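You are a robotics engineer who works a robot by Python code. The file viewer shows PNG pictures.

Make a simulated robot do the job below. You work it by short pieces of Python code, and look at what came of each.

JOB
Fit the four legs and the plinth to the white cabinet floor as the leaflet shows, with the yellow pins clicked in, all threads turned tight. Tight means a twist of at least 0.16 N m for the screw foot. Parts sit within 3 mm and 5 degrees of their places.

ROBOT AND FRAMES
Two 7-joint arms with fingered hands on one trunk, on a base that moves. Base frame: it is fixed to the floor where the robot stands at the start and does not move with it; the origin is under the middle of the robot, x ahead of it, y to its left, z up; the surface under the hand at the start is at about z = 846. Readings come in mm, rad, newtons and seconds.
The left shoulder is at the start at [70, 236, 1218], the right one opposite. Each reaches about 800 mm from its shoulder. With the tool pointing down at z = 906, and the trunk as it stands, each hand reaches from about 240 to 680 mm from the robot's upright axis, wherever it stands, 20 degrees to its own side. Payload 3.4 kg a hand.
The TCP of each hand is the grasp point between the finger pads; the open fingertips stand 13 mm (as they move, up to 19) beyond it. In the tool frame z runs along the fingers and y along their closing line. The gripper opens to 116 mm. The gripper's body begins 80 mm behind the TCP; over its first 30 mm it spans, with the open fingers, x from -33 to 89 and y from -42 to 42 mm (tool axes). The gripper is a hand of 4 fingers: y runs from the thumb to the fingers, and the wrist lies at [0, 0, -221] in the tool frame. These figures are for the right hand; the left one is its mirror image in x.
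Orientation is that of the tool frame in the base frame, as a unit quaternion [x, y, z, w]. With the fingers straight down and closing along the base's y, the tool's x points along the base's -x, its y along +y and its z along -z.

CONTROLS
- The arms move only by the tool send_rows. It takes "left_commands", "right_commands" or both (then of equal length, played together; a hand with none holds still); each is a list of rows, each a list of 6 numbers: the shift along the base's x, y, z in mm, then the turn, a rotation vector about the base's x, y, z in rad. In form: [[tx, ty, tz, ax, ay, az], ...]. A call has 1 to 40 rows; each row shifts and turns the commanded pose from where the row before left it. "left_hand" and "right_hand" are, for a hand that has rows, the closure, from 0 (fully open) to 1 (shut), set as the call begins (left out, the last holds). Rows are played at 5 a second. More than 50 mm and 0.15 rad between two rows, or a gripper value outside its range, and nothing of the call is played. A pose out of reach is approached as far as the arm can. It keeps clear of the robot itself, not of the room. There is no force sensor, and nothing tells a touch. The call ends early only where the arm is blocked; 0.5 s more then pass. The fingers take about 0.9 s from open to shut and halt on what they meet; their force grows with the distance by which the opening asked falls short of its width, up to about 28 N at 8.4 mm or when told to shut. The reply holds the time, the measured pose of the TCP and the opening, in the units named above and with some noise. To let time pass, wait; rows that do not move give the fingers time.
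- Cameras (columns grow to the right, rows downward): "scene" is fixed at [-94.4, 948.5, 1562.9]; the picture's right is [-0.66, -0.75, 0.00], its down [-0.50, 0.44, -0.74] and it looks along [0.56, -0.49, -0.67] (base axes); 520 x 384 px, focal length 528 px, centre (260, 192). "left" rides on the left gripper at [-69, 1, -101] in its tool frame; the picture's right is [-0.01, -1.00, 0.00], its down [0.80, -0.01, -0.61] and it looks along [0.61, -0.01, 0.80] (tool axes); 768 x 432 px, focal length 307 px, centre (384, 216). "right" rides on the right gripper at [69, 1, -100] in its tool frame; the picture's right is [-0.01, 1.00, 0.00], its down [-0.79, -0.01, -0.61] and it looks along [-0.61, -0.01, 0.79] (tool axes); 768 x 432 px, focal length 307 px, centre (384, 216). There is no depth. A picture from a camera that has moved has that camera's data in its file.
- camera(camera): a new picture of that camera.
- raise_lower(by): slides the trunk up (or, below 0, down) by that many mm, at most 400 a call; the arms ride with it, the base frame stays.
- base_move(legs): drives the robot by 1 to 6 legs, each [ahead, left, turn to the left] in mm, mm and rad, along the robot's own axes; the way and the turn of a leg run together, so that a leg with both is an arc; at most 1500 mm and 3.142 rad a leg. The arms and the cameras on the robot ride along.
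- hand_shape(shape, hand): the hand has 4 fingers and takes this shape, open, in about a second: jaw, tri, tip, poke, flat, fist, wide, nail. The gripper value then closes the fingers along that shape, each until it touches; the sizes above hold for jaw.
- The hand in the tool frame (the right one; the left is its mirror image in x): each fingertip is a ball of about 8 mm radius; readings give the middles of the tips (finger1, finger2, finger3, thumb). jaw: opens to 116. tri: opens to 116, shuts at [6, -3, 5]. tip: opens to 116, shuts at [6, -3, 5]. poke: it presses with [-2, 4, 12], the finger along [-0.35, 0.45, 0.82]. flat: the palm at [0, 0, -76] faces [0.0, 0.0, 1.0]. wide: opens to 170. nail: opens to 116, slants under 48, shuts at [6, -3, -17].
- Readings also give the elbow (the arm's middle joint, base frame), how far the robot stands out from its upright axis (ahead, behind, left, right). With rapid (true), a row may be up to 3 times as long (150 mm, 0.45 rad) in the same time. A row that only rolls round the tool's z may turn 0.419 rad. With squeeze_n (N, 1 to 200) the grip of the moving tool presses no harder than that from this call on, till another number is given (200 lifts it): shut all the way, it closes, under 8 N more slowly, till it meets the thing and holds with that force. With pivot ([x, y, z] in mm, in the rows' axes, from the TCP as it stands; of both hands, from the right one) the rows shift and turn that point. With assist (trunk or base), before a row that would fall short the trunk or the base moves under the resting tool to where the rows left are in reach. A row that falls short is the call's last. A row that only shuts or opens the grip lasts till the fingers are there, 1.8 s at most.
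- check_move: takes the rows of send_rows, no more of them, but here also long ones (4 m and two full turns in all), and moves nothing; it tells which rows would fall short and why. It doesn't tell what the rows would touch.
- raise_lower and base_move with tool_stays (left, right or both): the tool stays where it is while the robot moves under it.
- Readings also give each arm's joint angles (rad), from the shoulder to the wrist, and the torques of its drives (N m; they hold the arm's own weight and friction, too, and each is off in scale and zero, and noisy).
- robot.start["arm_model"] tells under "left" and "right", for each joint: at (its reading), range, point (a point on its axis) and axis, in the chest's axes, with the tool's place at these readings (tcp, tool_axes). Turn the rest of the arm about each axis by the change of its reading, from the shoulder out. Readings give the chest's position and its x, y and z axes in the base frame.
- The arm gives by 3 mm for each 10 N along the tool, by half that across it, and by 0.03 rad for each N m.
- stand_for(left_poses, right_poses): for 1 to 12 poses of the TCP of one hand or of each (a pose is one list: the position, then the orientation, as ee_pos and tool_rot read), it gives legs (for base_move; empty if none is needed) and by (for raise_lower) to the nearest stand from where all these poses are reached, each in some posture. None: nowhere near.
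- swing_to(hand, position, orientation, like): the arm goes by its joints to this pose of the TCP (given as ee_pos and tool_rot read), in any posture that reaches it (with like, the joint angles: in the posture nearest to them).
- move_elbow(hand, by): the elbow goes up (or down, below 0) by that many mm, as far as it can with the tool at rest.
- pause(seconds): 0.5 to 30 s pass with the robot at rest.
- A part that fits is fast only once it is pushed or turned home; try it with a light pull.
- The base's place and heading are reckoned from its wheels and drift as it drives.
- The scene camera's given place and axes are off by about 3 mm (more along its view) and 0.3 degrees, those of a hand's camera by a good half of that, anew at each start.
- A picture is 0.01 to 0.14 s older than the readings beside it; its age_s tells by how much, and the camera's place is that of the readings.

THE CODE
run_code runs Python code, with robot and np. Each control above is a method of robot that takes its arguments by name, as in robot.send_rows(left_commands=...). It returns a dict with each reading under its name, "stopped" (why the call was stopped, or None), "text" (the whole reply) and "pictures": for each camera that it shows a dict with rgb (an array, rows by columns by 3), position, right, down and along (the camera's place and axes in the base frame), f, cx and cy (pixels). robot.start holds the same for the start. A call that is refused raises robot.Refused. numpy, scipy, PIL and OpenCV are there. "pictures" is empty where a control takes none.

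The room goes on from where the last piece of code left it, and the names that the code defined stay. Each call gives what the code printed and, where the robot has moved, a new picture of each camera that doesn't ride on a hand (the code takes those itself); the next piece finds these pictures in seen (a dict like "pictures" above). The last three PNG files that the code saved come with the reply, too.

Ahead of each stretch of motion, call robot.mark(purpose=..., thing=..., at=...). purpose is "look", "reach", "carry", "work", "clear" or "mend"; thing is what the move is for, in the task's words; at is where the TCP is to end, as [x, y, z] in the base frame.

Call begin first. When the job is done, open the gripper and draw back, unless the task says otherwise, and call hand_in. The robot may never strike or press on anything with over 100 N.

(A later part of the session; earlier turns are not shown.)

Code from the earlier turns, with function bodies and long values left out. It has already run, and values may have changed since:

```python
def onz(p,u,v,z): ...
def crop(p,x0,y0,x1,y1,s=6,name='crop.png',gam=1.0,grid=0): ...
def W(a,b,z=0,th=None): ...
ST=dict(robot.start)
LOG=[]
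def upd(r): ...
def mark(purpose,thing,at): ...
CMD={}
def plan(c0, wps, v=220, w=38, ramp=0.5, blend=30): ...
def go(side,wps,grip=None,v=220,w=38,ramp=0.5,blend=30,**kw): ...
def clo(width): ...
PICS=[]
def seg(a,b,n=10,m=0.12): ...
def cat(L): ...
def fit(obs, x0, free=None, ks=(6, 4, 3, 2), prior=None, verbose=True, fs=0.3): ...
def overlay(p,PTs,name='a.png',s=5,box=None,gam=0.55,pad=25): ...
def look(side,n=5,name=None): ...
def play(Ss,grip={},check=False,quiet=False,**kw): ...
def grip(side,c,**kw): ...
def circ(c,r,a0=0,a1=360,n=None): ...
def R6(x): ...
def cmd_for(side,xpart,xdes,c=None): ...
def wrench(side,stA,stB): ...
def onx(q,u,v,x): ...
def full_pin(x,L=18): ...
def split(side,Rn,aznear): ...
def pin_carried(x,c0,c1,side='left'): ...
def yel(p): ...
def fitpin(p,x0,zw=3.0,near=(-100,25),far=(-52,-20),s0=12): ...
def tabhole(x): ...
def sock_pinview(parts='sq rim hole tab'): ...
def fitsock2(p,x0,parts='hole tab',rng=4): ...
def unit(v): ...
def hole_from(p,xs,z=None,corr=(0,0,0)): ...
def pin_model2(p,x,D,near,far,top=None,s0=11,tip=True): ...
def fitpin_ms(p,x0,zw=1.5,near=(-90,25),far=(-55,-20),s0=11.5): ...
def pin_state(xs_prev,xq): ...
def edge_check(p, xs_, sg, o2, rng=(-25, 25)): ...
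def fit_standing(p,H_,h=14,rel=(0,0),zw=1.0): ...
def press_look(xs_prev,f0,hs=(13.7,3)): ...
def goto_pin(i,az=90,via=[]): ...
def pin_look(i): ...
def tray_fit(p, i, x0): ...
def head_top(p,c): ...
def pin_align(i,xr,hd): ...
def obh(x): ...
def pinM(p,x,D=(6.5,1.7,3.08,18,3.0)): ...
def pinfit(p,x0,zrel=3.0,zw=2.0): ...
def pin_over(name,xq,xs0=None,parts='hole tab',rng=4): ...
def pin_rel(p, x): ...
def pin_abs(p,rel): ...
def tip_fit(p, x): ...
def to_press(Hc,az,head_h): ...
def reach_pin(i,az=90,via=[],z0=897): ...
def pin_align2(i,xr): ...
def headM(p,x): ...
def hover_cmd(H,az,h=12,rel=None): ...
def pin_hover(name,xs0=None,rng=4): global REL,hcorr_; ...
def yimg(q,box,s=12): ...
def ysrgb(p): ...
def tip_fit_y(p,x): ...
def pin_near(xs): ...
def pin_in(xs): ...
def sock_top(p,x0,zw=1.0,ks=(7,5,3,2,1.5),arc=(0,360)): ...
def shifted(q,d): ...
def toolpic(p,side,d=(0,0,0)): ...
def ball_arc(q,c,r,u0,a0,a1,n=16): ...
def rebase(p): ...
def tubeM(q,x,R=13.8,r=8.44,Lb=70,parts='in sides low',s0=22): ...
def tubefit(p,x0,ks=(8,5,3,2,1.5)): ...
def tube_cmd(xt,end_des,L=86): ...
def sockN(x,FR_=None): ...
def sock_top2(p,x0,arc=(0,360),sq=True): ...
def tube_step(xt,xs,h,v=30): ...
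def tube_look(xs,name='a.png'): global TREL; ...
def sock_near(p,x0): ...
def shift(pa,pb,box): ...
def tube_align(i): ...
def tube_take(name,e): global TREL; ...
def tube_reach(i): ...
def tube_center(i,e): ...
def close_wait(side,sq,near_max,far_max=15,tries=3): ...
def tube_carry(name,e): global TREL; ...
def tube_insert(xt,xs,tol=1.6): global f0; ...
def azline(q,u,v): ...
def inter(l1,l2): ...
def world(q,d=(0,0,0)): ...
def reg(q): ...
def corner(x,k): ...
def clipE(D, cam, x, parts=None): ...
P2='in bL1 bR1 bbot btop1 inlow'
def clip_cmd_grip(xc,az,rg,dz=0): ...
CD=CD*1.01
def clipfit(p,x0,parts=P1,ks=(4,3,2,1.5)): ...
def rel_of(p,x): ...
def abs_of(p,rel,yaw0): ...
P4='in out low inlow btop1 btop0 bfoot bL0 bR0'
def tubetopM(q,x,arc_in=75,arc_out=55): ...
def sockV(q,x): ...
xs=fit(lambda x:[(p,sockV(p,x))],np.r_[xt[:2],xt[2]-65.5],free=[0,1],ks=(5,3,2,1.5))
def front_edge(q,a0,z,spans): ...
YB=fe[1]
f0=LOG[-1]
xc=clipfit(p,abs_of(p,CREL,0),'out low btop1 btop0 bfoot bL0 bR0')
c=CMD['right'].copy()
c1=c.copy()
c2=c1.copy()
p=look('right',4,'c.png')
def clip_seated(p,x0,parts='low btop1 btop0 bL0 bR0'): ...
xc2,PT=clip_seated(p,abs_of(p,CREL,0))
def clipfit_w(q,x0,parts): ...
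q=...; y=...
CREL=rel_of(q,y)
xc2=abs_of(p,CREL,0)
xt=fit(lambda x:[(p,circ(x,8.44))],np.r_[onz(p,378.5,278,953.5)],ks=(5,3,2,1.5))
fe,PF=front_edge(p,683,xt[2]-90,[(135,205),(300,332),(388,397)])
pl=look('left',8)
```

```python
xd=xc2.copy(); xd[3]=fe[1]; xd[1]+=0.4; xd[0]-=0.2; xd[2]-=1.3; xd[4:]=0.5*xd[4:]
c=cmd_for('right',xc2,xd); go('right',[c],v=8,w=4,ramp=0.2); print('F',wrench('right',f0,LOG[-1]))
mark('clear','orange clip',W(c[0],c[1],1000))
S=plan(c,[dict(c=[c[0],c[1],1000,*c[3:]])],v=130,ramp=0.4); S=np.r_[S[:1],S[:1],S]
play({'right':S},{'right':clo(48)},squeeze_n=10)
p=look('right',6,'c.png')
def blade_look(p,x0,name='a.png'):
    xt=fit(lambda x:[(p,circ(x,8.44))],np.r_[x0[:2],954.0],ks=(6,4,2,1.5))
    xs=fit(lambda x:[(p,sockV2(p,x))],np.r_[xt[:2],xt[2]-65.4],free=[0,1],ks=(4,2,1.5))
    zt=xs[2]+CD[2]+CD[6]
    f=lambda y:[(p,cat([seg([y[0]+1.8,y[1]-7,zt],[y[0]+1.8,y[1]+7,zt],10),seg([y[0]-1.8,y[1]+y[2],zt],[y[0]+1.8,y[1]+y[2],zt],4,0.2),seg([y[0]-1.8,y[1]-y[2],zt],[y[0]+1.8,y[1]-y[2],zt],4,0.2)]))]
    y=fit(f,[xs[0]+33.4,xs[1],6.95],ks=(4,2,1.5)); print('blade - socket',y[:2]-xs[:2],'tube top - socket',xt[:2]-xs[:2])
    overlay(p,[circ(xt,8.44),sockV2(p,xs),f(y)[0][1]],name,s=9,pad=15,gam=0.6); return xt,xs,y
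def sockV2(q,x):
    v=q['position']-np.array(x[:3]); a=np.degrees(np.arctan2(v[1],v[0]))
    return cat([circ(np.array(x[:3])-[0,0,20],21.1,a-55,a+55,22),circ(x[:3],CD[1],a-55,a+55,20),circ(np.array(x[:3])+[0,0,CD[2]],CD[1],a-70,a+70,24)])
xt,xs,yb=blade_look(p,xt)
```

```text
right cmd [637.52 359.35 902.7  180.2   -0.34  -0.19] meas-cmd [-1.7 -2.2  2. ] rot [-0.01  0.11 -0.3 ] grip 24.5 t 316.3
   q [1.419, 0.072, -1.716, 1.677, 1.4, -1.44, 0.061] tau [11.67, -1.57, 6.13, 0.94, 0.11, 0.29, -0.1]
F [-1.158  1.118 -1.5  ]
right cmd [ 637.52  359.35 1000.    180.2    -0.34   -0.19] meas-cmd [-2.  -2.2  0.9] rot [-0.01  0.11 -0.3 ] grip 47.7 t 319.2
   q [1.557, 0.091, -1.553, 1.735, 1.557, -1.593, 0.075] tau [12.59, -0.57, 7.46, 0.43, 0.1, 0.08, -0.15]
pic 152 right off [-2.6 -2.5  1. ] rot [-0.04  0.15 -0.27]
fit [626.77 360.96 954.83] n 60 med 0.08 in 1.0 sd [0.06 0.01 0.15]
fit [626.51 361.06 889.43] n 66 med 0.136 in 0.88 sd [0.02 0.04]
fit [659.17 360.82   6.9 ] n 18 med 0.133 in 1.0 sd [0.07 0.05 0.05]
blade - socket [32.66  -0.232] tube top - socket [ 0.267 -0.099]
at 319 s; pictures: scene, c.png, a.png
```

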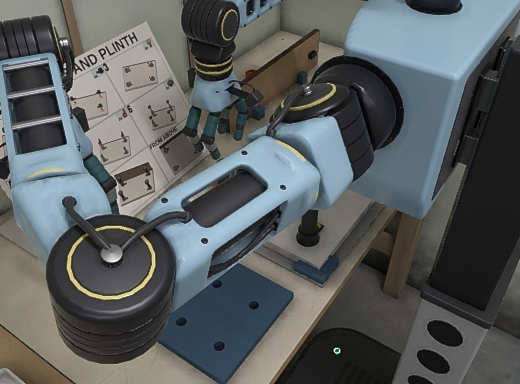

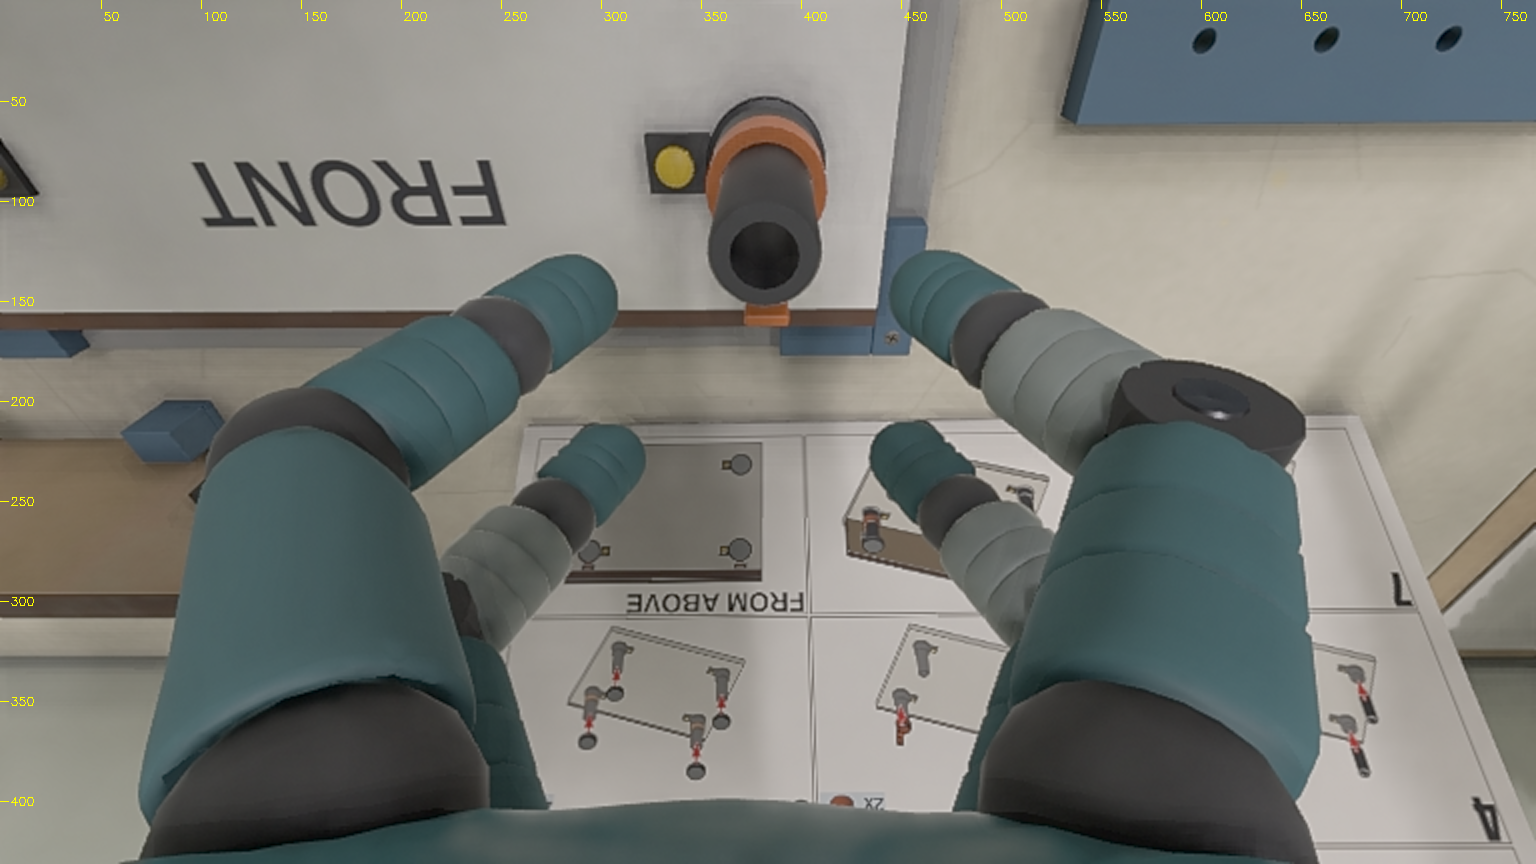

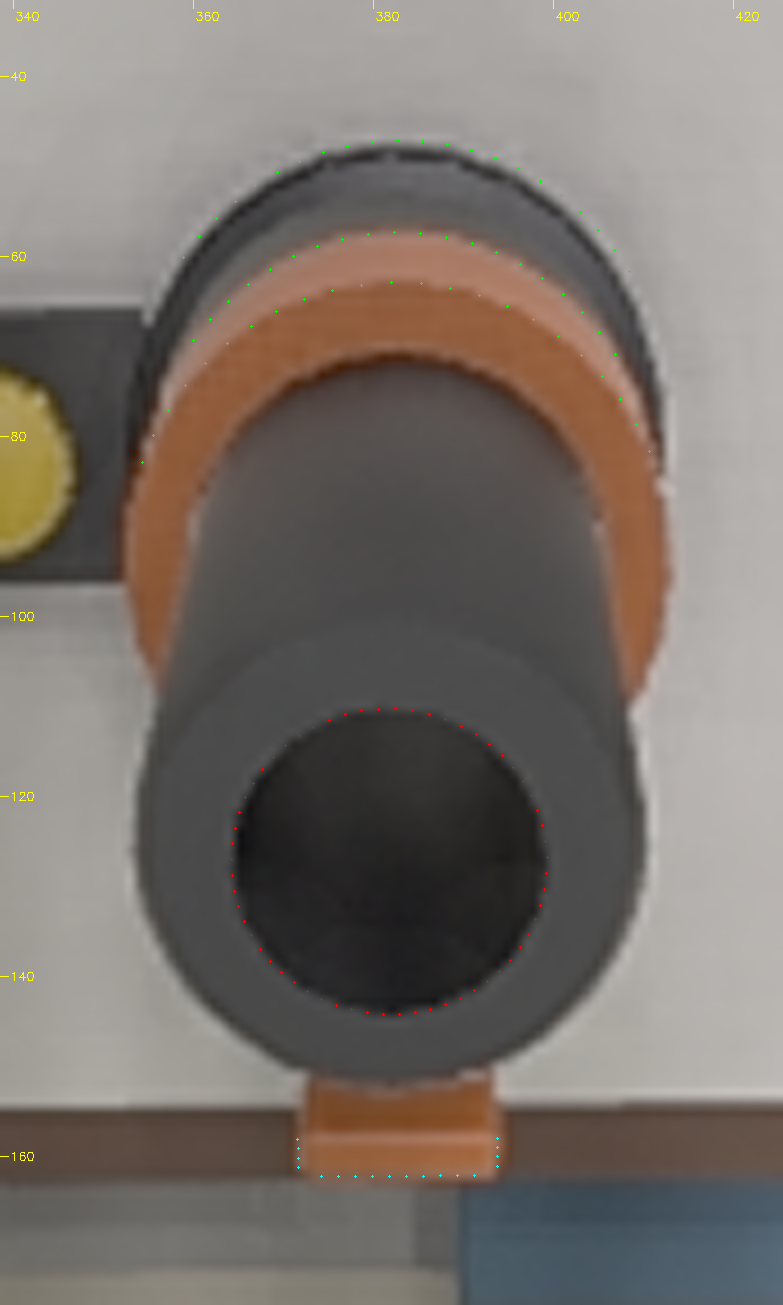

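```python
q=PICS[147]; x2=fit(lambda x:[(q,clipE(CD,q['position'],x,P2))],np.r_[onz(q,426,351,856),856,108.5][[0,1,2,4]],ks=(6,4,2,1.5),prior=lambda x:np.array([1.0*(x[2]-855.7)]))
RG2=np.array([-12.5,0.5,0.2])
t=clip_cmd_grip(x2,x2[3],RG2,0); t[2]=893; print(t)
c0=CMD['right'].copy()
wps=[dict(c=[690,150,1000,150,0,0],r=80),dict(c=[t[0],t[1],1000,*t[3:]],r=30),dict(c=t,v=130)]
S=plan(c0,wps,v=220,w=41,ramp=0.5); r=play({'right':S},check=True); assert 'every row is in reach' in r['text']
mark('reach','orange clip',W(t[0],t[1],857)); play({'right':S},{'right':clo(46)})
p=look('right',4,'c.png')
P5='in inlow bL1 bR1 bbot btop1 btop0'
xb=clipfit(p,x2,P5); overlay(p,[clipE(CD,p['position'],xb,P5)],'a.png',s=6,pad=35,gam=0.7)
```

```text
fit [875.1  -80.59 855.73 108.68] n 84 med 0.126 in 0.92 sd [0.05 0.18 0.1  0.12]
[870.626 -68.909 893.    108.679   0.      0.   ]
18 rows: every row is in reach
right fingertips at the last pose, as now bent (base frame): [[877.0, 175.0, 889.0], [897.0, 143.0, 889.0], [844.0, 109.0, 889.0], [824.0, 140.0, 889.0]]
right cmd [870.63 -68.91 893.   108.68   0.     0.  ] meas-cmd [-2.4 -0.6  0.7] rot [ 0.01 -0.16  0.09] grip 45.9 t 324.0
   q [1.377, 0.744, -1.581, 0.986, 1.529, -1.37, -0.075] tau [15.84, 1.53, 5.96, 0.43, -0.02, 0.05, -0.11]
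pic 153 right off [-2.6 -0.4  1.2] rot [ 0.03 -0.14  0.02]
fit [875.38 -79.76 855.47 108.26] n 104 med 0.15 in 0.87 sd [0.03 0.07 0.13 0.12]
in tool [-11.79   0.94  37.54] yaw rel -0.42
at 324 s; pictures: scene, c.png, a.png
```

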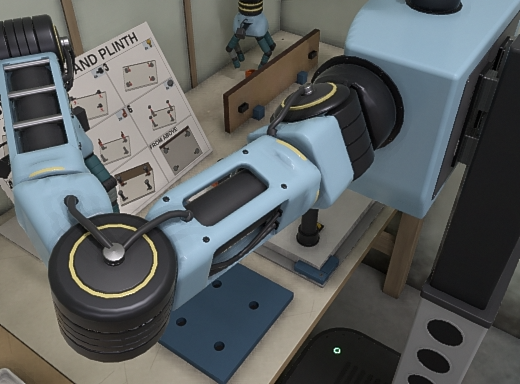

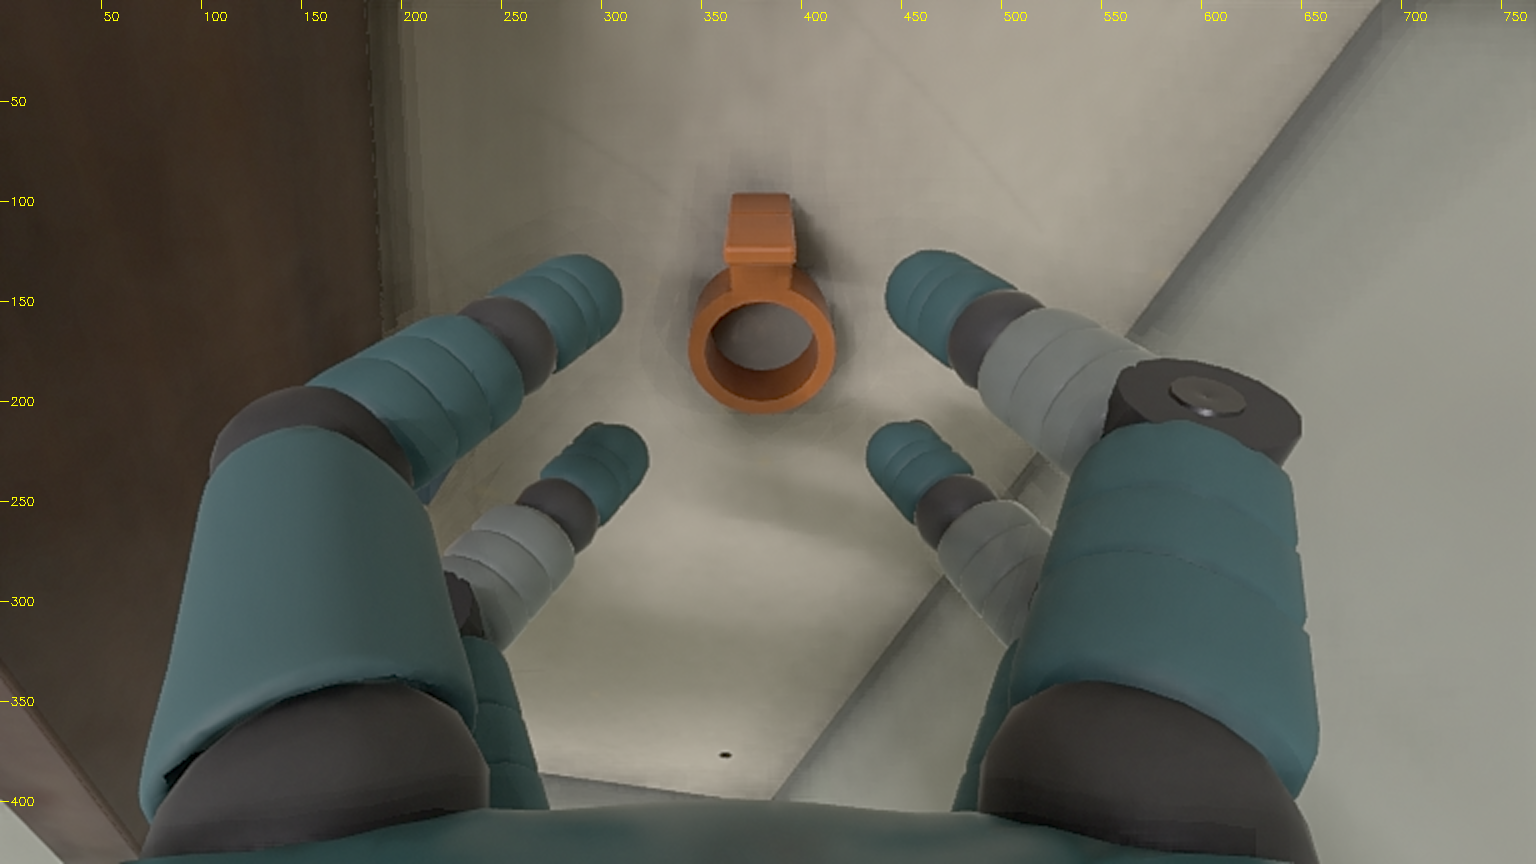

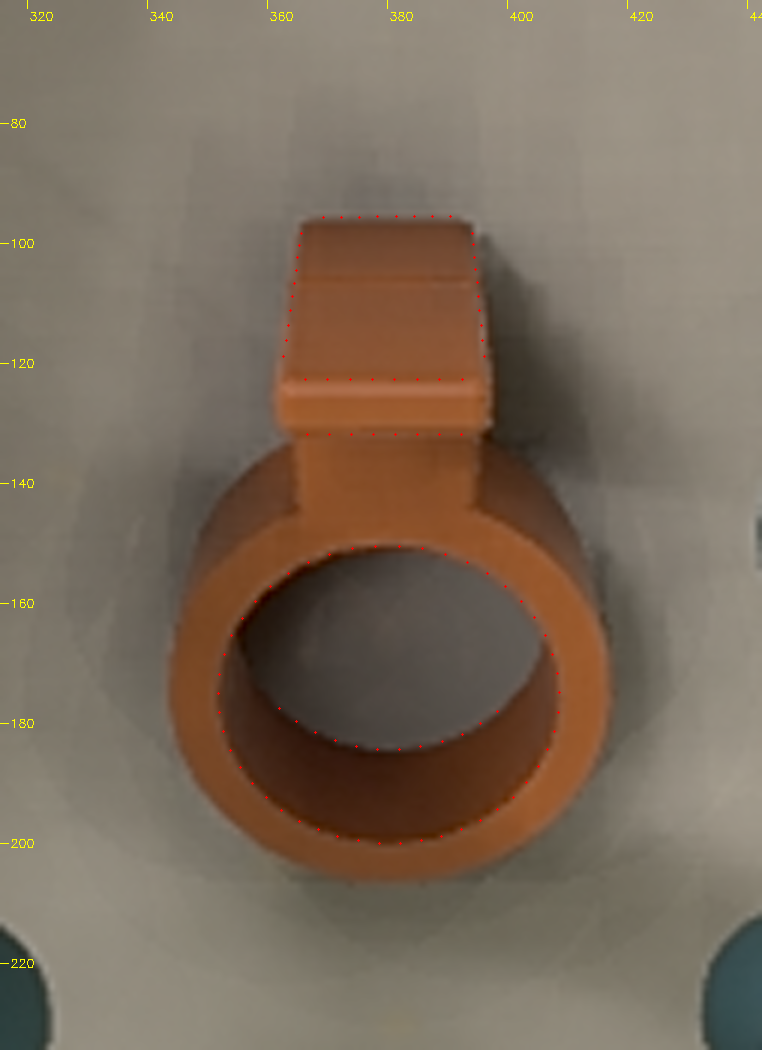

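```python
CD[3]=6.9
t=clip_cmd_grip(xb,xb[3],RG2+[-0.3,-0.5,0],0); t[2]=xb[2]+0.8
go('right',[t],v=70,ramp=0.3)
p=look('right',4); xc=clipfit(p,xb,P5); r_=p['Rt'].T@(xc[:3]-p['cmd'][:3])
if -14.5<r_[0]<-11 and abs(r_[1])<2.6 and abs(r_[2])<1.6:
    for k in range(4):
        grip('right',1.0,squeeze_n=10,quiet=True) if k==0 else upd(robot.pause(seconds=0.5))
        f=np.array(ST['right_fingertips']); near,far=f[0,1]-f[3,1],f[1,1]-f[2,1]; print(near,far)
        if near<26.5 and far<47.5: break
    p=look('right',4,'c.png'); xc=clipfit(p,np.r_[xc,0,0],P5)
overlay(p,[clipE(CD,p['position'],xc,P5)],'a.png',s=6,pad=35,gam=0.7)
```

```text
right cmd [871.37 -67.6  856.27 108.26   0.     0.  ] meas-cmd [-0.  -2.   1.9] rot [-0.01  0.16 -0.16] grip 45.9 t 325.4
   q [1.307, 0.682, -1.574, 0.878, 1.522, -1.307, -0.11] tau [15.1, 1.45, 4.85, 0.69, -0.02, 0.09, -0.15]
pic 154 right off [-1.4 -2.3  2. ] rot [ 0.06  0.12 -0.18]
fit [873.77 -78.73 855.49 108.04] n 101 med 0.166 in 0.86 sd [0.04 0.09 0.12 0.07]
in tool [-11.32  -1.18   0.76] yaw rel -0.22
25.2 44.2
pic 155 right off [-1.4 -2.3  1.8] rot [ 0.05  0.1  -0.18]
fit [874.86 -77.11 855.88 107.04   0.17   1.01] n 99 med 0.143 in 0.87 sd [0.03 0.05 0.08 0.07 0.06 0.13]
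in tool [-10.13   0.37   0.38] yaw rel -1.22
at 328 s; pictures: scene, c.png, a.png
```

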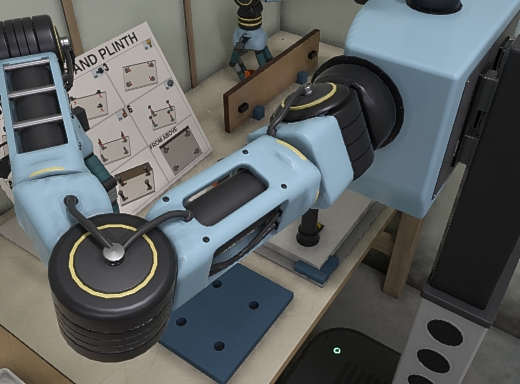

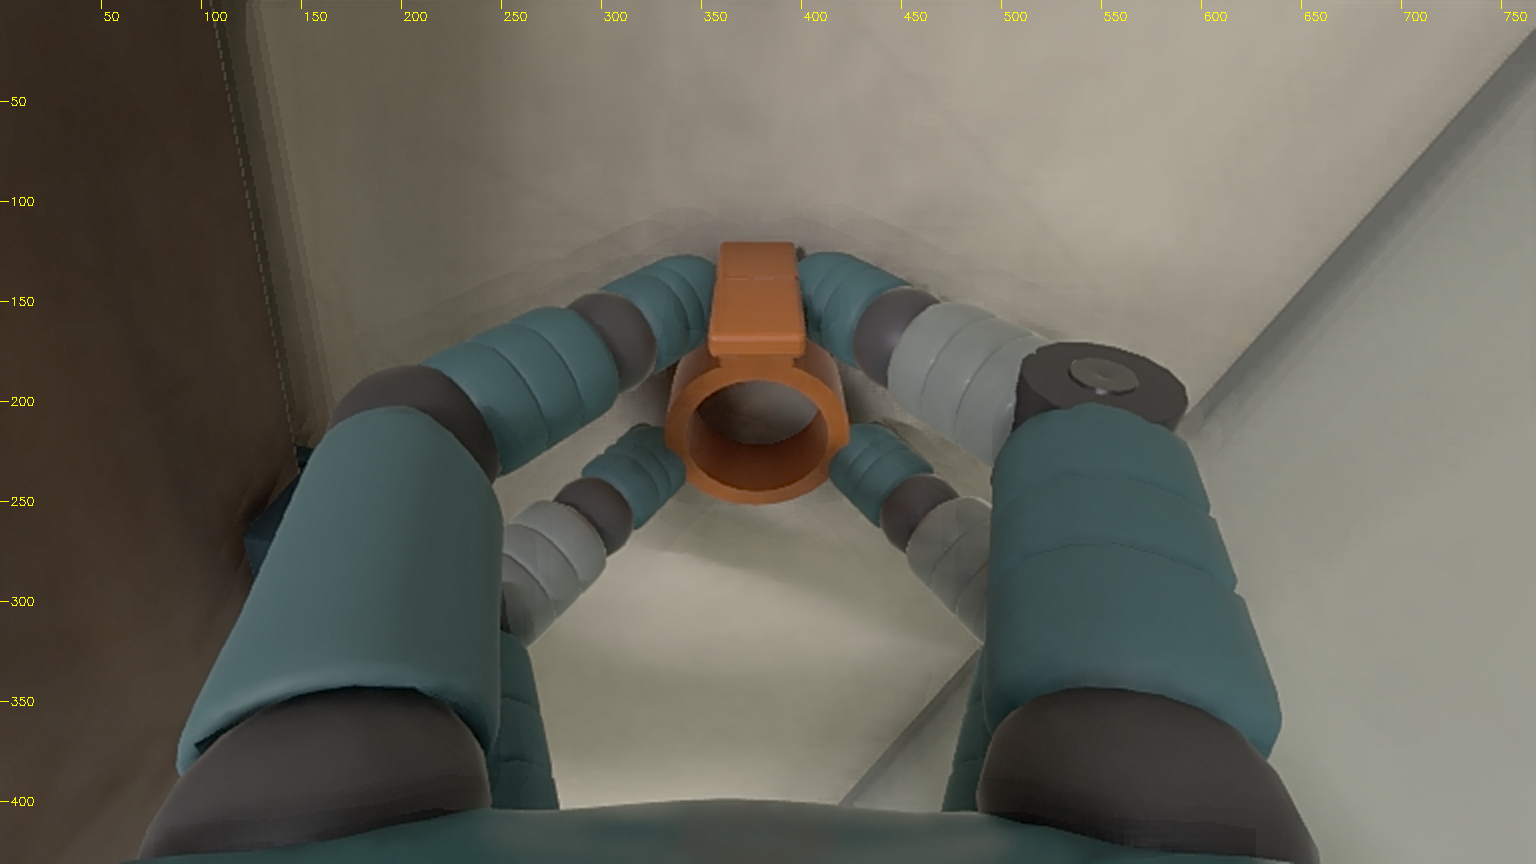

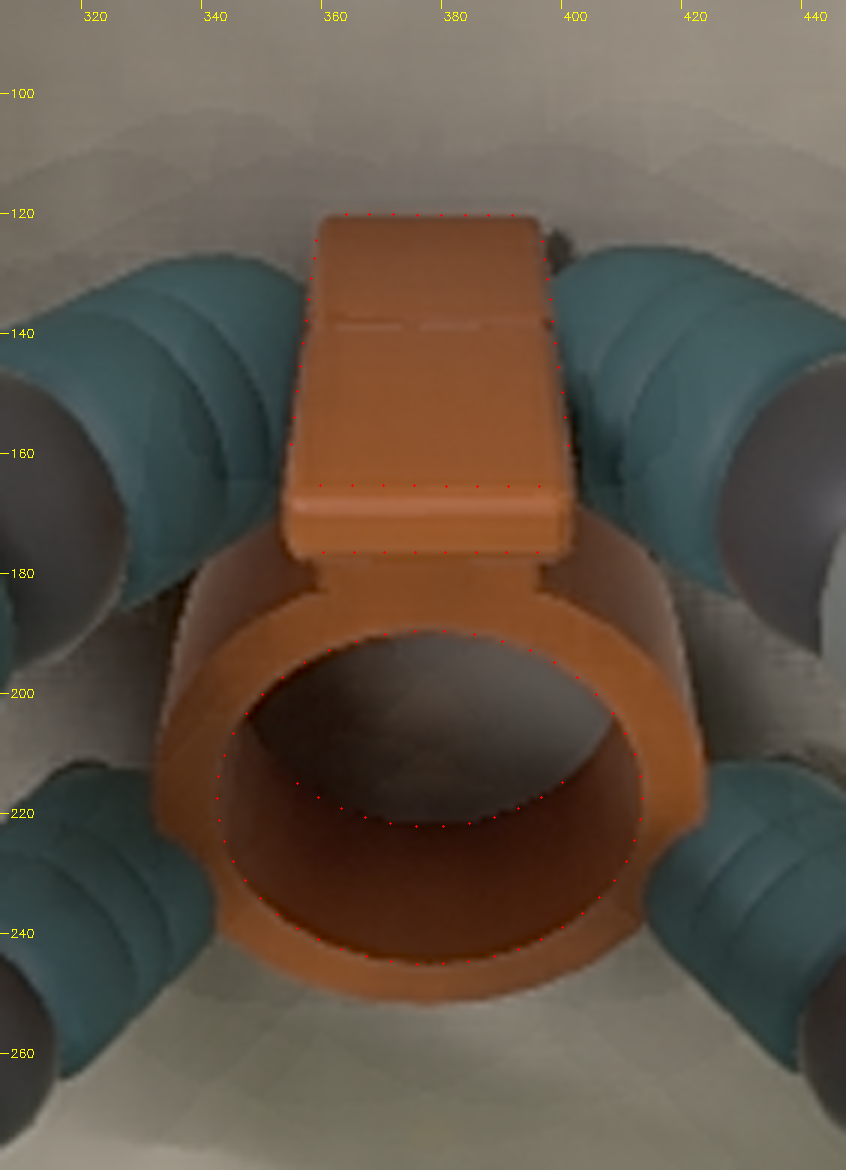

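```python
CREL=rel_of(p,xc)
TFR=np.array([626.0,50.5,954.5])
cT=cmd_for('right',np.r_[xc[:4],0,0],np.r_[TFR+[0,0,16+8],0,0,0]); print(cT)
c0=CMD['right'].copy()
wps=[dict(c=[c0[0],c0[1],c0[2]+35,*c0[3:]],v=90,r=5),dict(c=[c0[0],c0[1],1000,92,0,0],v=170,r=30),dict(c=[cT[0],cT[1],1000,*cT[3:]],r=16),dict(c=cT,v=70)]
S=plan(c0,wps,v=200,w=41,ramp=0.5); r=play({'right':S},check=True); assert 'every row is in reach' in r['text']
mark('carry','orange clip',W(cT[0],cT[1],905)); play({'right':S},squeeze_n=8)
p=look('right',4,'c.png'); print(ST['right_fingertips'])
P6='in bL1 bR1 bbot btop1 btop0 inlow'
xc=clipfit(p,abs_of(p,CREL,0),P6)
xt=fit(lambda x:[(p,tubetopM(p,x,60,45))],np.r_[TFR[:2],954.0],ks=(6,4,2,1.5),prior=lambda x:np.array([1.0*(x[2]-954.3)]))
print('ring bottom - tube top',xc[:3]+R6(xc)@[0,0,-CD[2]]-xt[:3])
overlay(p,[clipE(CD,p['position'],xc,P6),tubetopM(p,xt,60,45)],'a.png',s=7,pad=30,gam=0.6)
```

```text
[636.118  51.05  978.894   1.221   0.      0.   ]
19 rows: every row is in reach
right fingertips at the last pose, as now bent (base frame): [[625.0, 194.0, 976.0], [591.0, 175.0, 976.0], [580.0, 217.0, 976.0], [619.0, 218.0, 976.0]]
right cmd [636.12  51.05 978.89   1.22   0.     0.  ] meas-cmd [-1.2 -1.2  1.8] rot [-0.03 -0.23  0.07] grip 17.3 t 332.0
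   q [1.489, 1.26, -1.557, 2.335, 1.504, -1.539, 2.627] tau [8.05, 0.55, 5.82, 0.32, 0.02, 0.22, -0.06]
pic 156 right off [-1.9 -1.1  1.6] rot [ 0.06 -0.24  0.05]
[[19.0, 13.8, 3.7], [-19.1, 21.8, 4.4], [-18.5, -22.4, 4.0], [19.4, -11.7, 5.3]]
fit [626.66  50.62 978.52   0.21  -0.19  -0.99] n 103 med 0.082 in 0.98 sd [0.03 0.01 0.04 0.03 0.06 0.02]
in tool [-9.47  0.22  0.33] yaw rel -1.01
fit [624.58  51.66 954.3 ] n 26 med 0.373 in 0.81 sd [0.43 0.35 0.55]
ring bottom - tube top [ 2.347 -1.1    8.367]
at 332 s; pictures: scene, c.png, a.png
```

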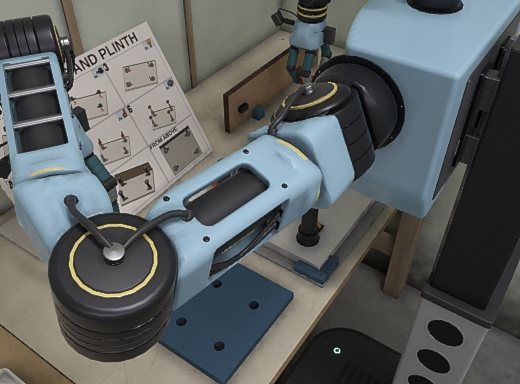

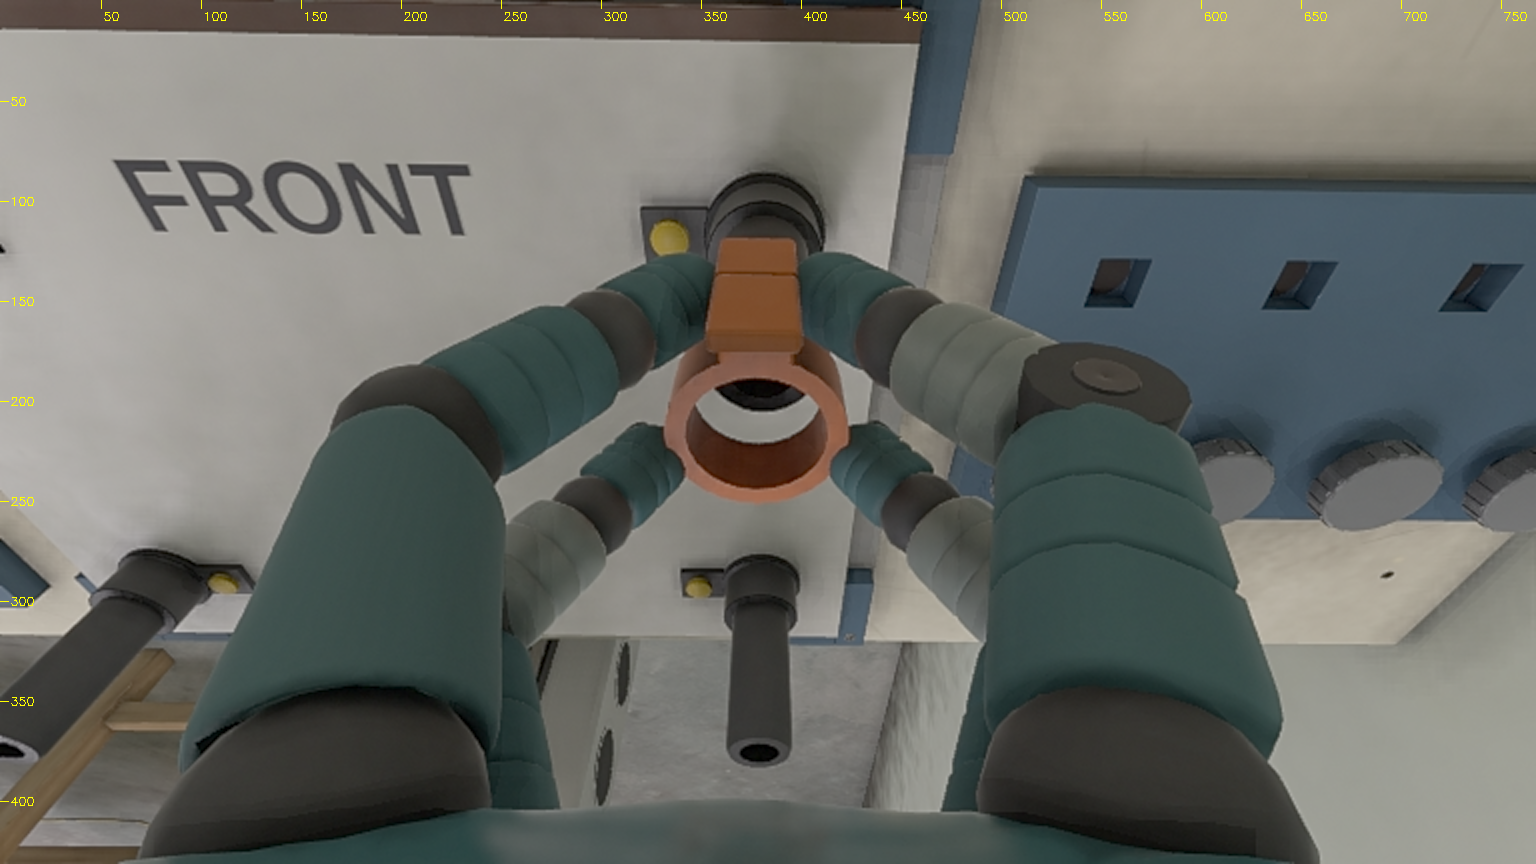

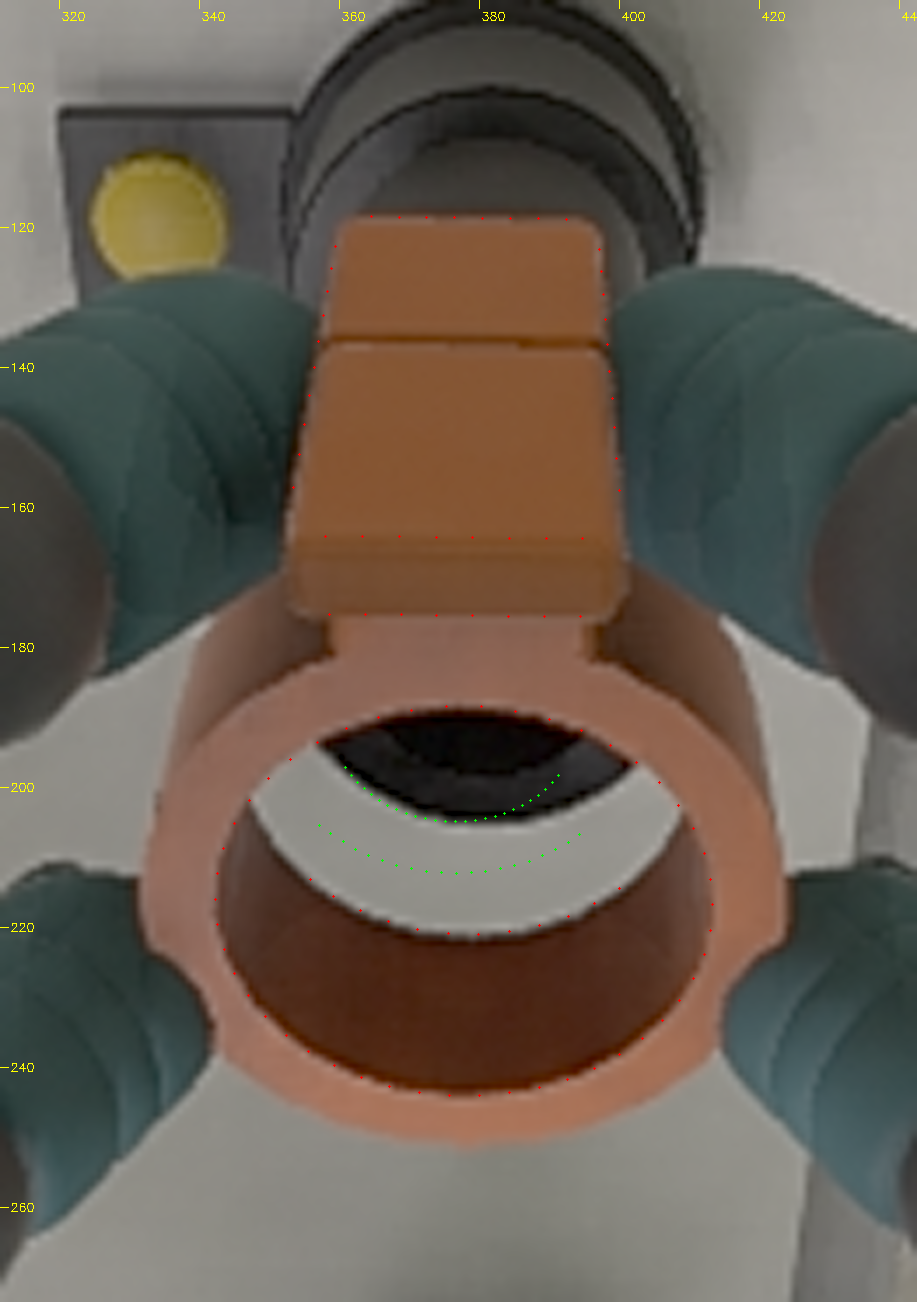

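```python
xt=fit(lambda x:[(p,tubetopM(p,x,45,42))],np.r_[628.8,49.8,954.3],free=[0,1],ks=(3,2,1.5))
def sockV(q,x,arc=75):
    v=q['position']-np.array(x[:3]); a=np.degrees(np.arctan2(v[1],v[0]))
    return cat([circ(x[:3],18.45,a-arc,a+arc,30),circ(np.array(x[:3])-[0,0,20],21.1,a-55,a+55,22),circ(x[:3],14.0,a-35,a+35,10)])
xs=fit(lambda x:[(p,sockV(p,x))],np.r_[xt[:2],xt[2]-65.4],free=[0,1],ks=(5,3,2,1.5))
fe,PF=front_edge(p,xs[0]+57.5,xs[2]-24.5,[(20,250)])
print('ring bottom - tube top',xc[:3]+R6(xc)@[0,0,-CD[2]]-xt[:3],'tube-socket',xt[:2]-xs[:2],'edge',fe[0]-xs[0])
overlay(p,[tubetopM(p,xt,45,42),sockV(p,xs)],'a.png',s=7,pad=15,gam=0.6)
```

```text
fit [628.57  49.38 954.3 ] n 37 med 0.235 in 1.0 sd [0.06 0.12]
fit [628.6   49.54 888.9 ] n 60 med 0.207 in 0.85 sd [0.05 0.07]
fit [685.17   0.  ] n 14 med 0.166 in 1.0 sd [0.07 0.04]
ring bottom - tube top [-1.641  1.181  8.366] tube-socket [-0.033 -0.155] edge 56.56371335695792
at 332 s; pictures: a.png
```

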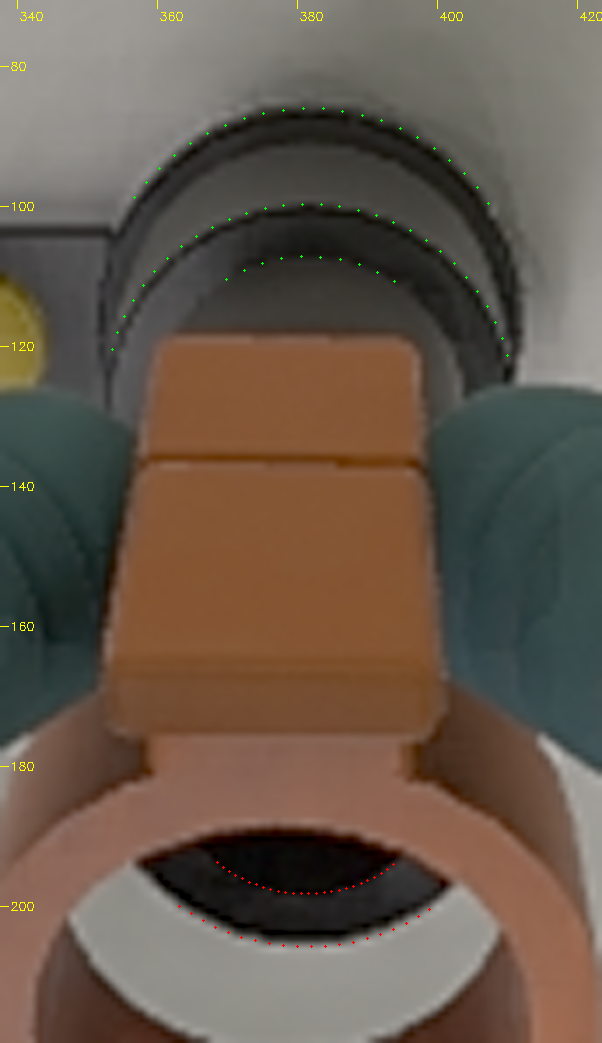

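```python
CREL=rel_of(p,xc); f0=LOG[-1]
c1=cmd_for('right',xc,np.r_[xt[0],xt[1],xt[2]+CD[2]+2,fe[1],0,0]); c2=c1.copy(); c2[2]-=14; print(c1)
go('right',[dict(c=c1,v=20,r=0.5),dict(c=c2,v=16)],ramp=0.25)
print('F',wrench('right',f0,LOG[-1]))
p=look('right',4,'c.png'); P7='in bL1 bR1 bbot btop1 btop0'
xc=fit(lambda x:[(p,clipE(CD,p['position'],x,P7))],abs_of(p,CREL,0),ks=(3,2,1.5))
xt=fit(lambda x:[(p,circ(x,8.44))],xt,ks=(5,3,2,1.5)); print(xc[:3]-xt)
overlay(p,[clipE(CD,p['position'],xc,P7),circ(xt,8.44)],'a.png',s=6,pad=30,gam=0.6)
```

```text
[638.039  49.78  972.369   1.009   0.195   0.987]
right cmd [638.04  49.78 958.37   1.01   0.19   0.99] meas-cmd [-3.  -2.1  1.3] rot [-0.1  -0.19  0.05] grip 17.3 t 333.8
   q [1.443, 1.251, -1.583, 2.309, 1.464, -1.504, 2.618] tau [8.24, 0.87, 5.91, 0.7, -0.02, 0.19, -0.07]
F [-0.131 -0.215  0.767]
pic 157 right off [-3.7 -1.8  1.8] rot [-0.13 -0.16 -0.06]
fit [628.61  49.39 958.22  -0.06  -0.23   0.05] n 90 med 0.078 in 0.98 sd [0.03 0.01 0.04 0.03 0.08 0.02]
fit [629.56  49.66 954.47] n 60 med 0.082 in 1.0 sd [0.08 0.01 0.1 ]
[-0.946 -0.267  3.751]
at 334 s; pictures: scene, c.png, a.png
```

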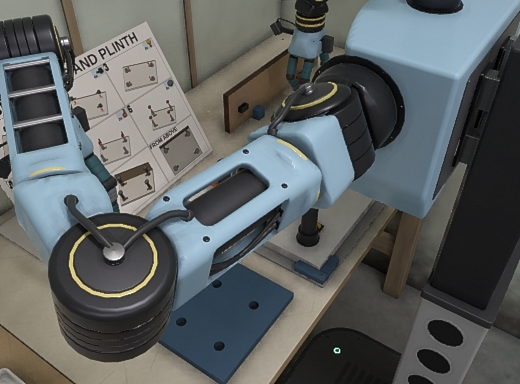

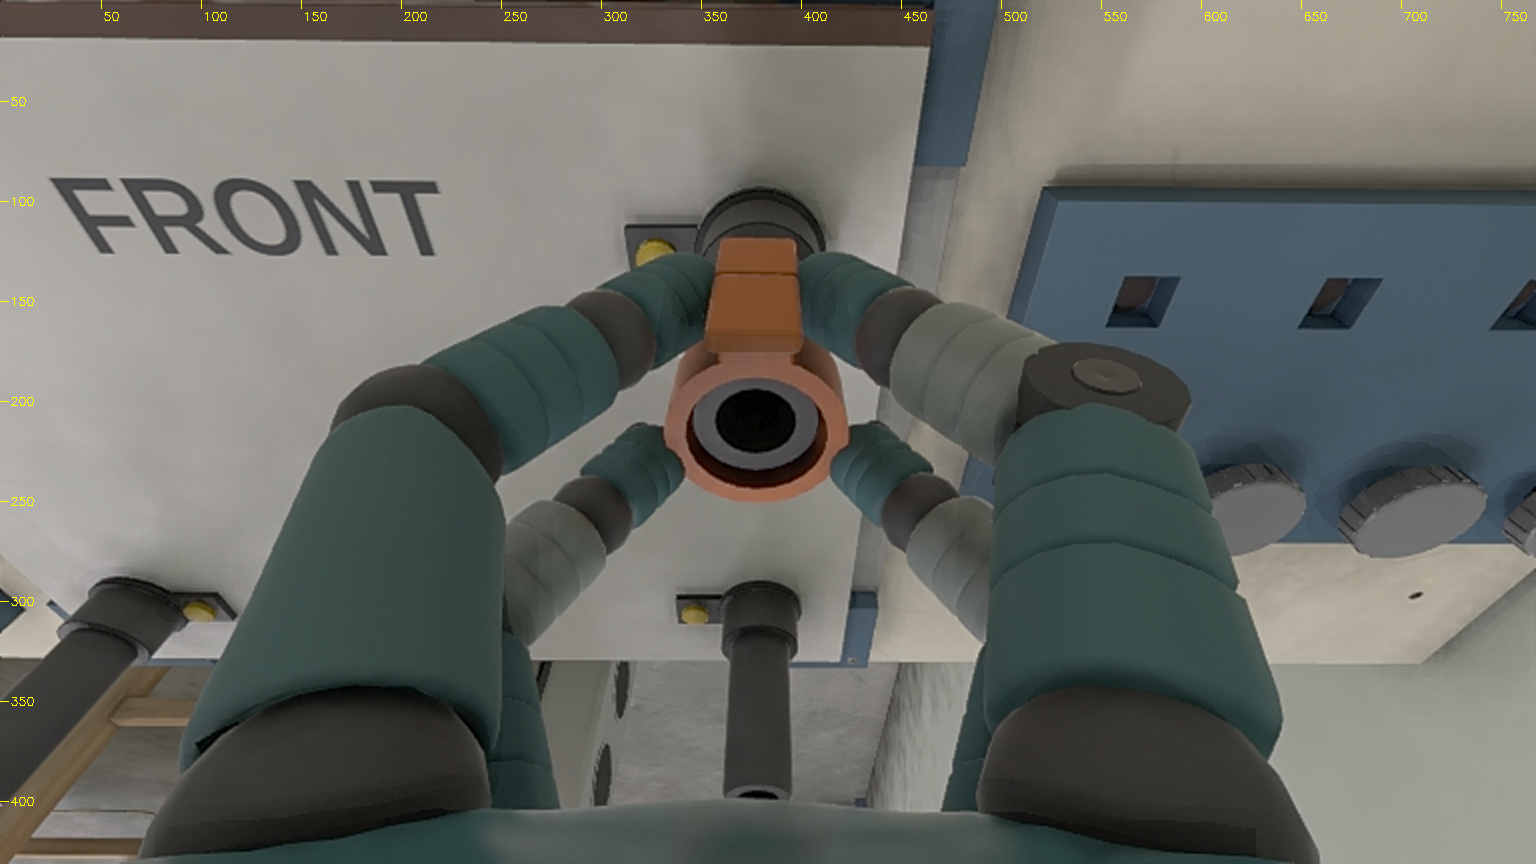

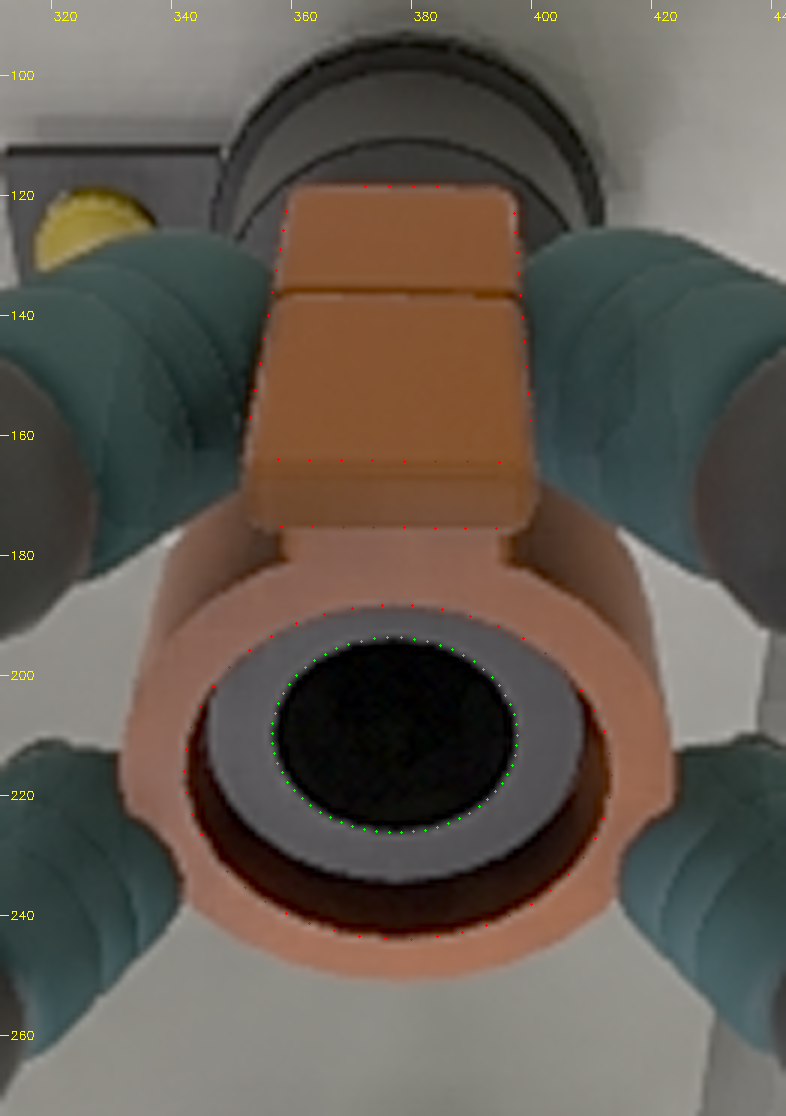

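```python
CREL=rel_of(p,xc)
c=CMD['right'].copy(); c1=c.copy(); c1[0]+=0.7; c1[1]+=0.25; c1[2]-=8; c2=c1.copy(); c2[2]=c[2]-(xc[2]-CD[2]-(xt[2]-65.4))-1.3
go('right',[dict(c=c1,v=25,r=2),dict(c=c2,v=45)],ramp=0.35)
print('F',wrench('right',f0,LOG[-1]))
p=look('right',4,'c.png'); P8='bL1 bR1 bbot btop1 btop0'
x0=abs_of(p,CREL,0); xc=fit(lambda x:[(p,clipE(CD,p['position'],x,P8))],x0,free=[0,1],ks=(3,2,1.5))
xt=fit(lambda x:[(p,circ(x,8.44))],xt,ks=(7,5,3,2,1.5))
fl=fit(lambda x:[(p,circ(x,21.1,-55,55,24))],np.r_[xt[:2],xt[2]-85.4],free=[0,1],ks=(4,2,1.5))
fe,PF=front_edge(p,fl[0]+57,xt[2]-90,[(20,190)])
print('ring - socket',xc[:2]-fl[:2],'height',xc[2]-CD[2]-(xt[2]-65.4),'blade - socket',(xc[:3]+R6(xc)@[33.4,0,0])[:2]-fl[:2])
overlay(p,[clipE(CD,p['position'],xc,P8),circ(xt,8.44),circ(fl,21.1,-55,55,24)],'a.png',s=4,pad=30,gam=0.6)
```

```text
right cmd [638.74  50.03 903.78   1.01   0.19   0.99] meas-cmd [-2.6 -1.2  2.8] rot [-0.2  -0.06  0.05] grip 17.3 t 335.9
   q [1.328, 1.218, -1.651, 2.257, 1.321, -1.395, 2.62] tau [8.14, 1.65, 5.64, 0.98, 0.03, 0.17, -0.06]
F [-0.619 -0.544  0.993]
pic 158 right off [-2.6 -2.2  2.2] rot [-0.22 -0.15  0.03]
fit [629.24  49.08 903.63   0.03  -0.33   0.06] n 41 med 0.321 in 0.66 sd [0.06 0.08]
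fit [629.92  49.7  953.83] n 60 med 0.103 in 1.0 sd [0.08 0.01 0.05]
fit [628.95  49.87 868.43] n 18 med 0.462 in 0.67 sd [0.19 0.34]
fit [686.3    0.07] n 14 med 0.171 in 1.0 sd [0.07 0.03]
ring - socket [ 0.293 -0.79 ] height -0.6510732239938761 blade - socket [33.693 -0.772]
at 336 s; pictures: scene, c.png, a.png
```

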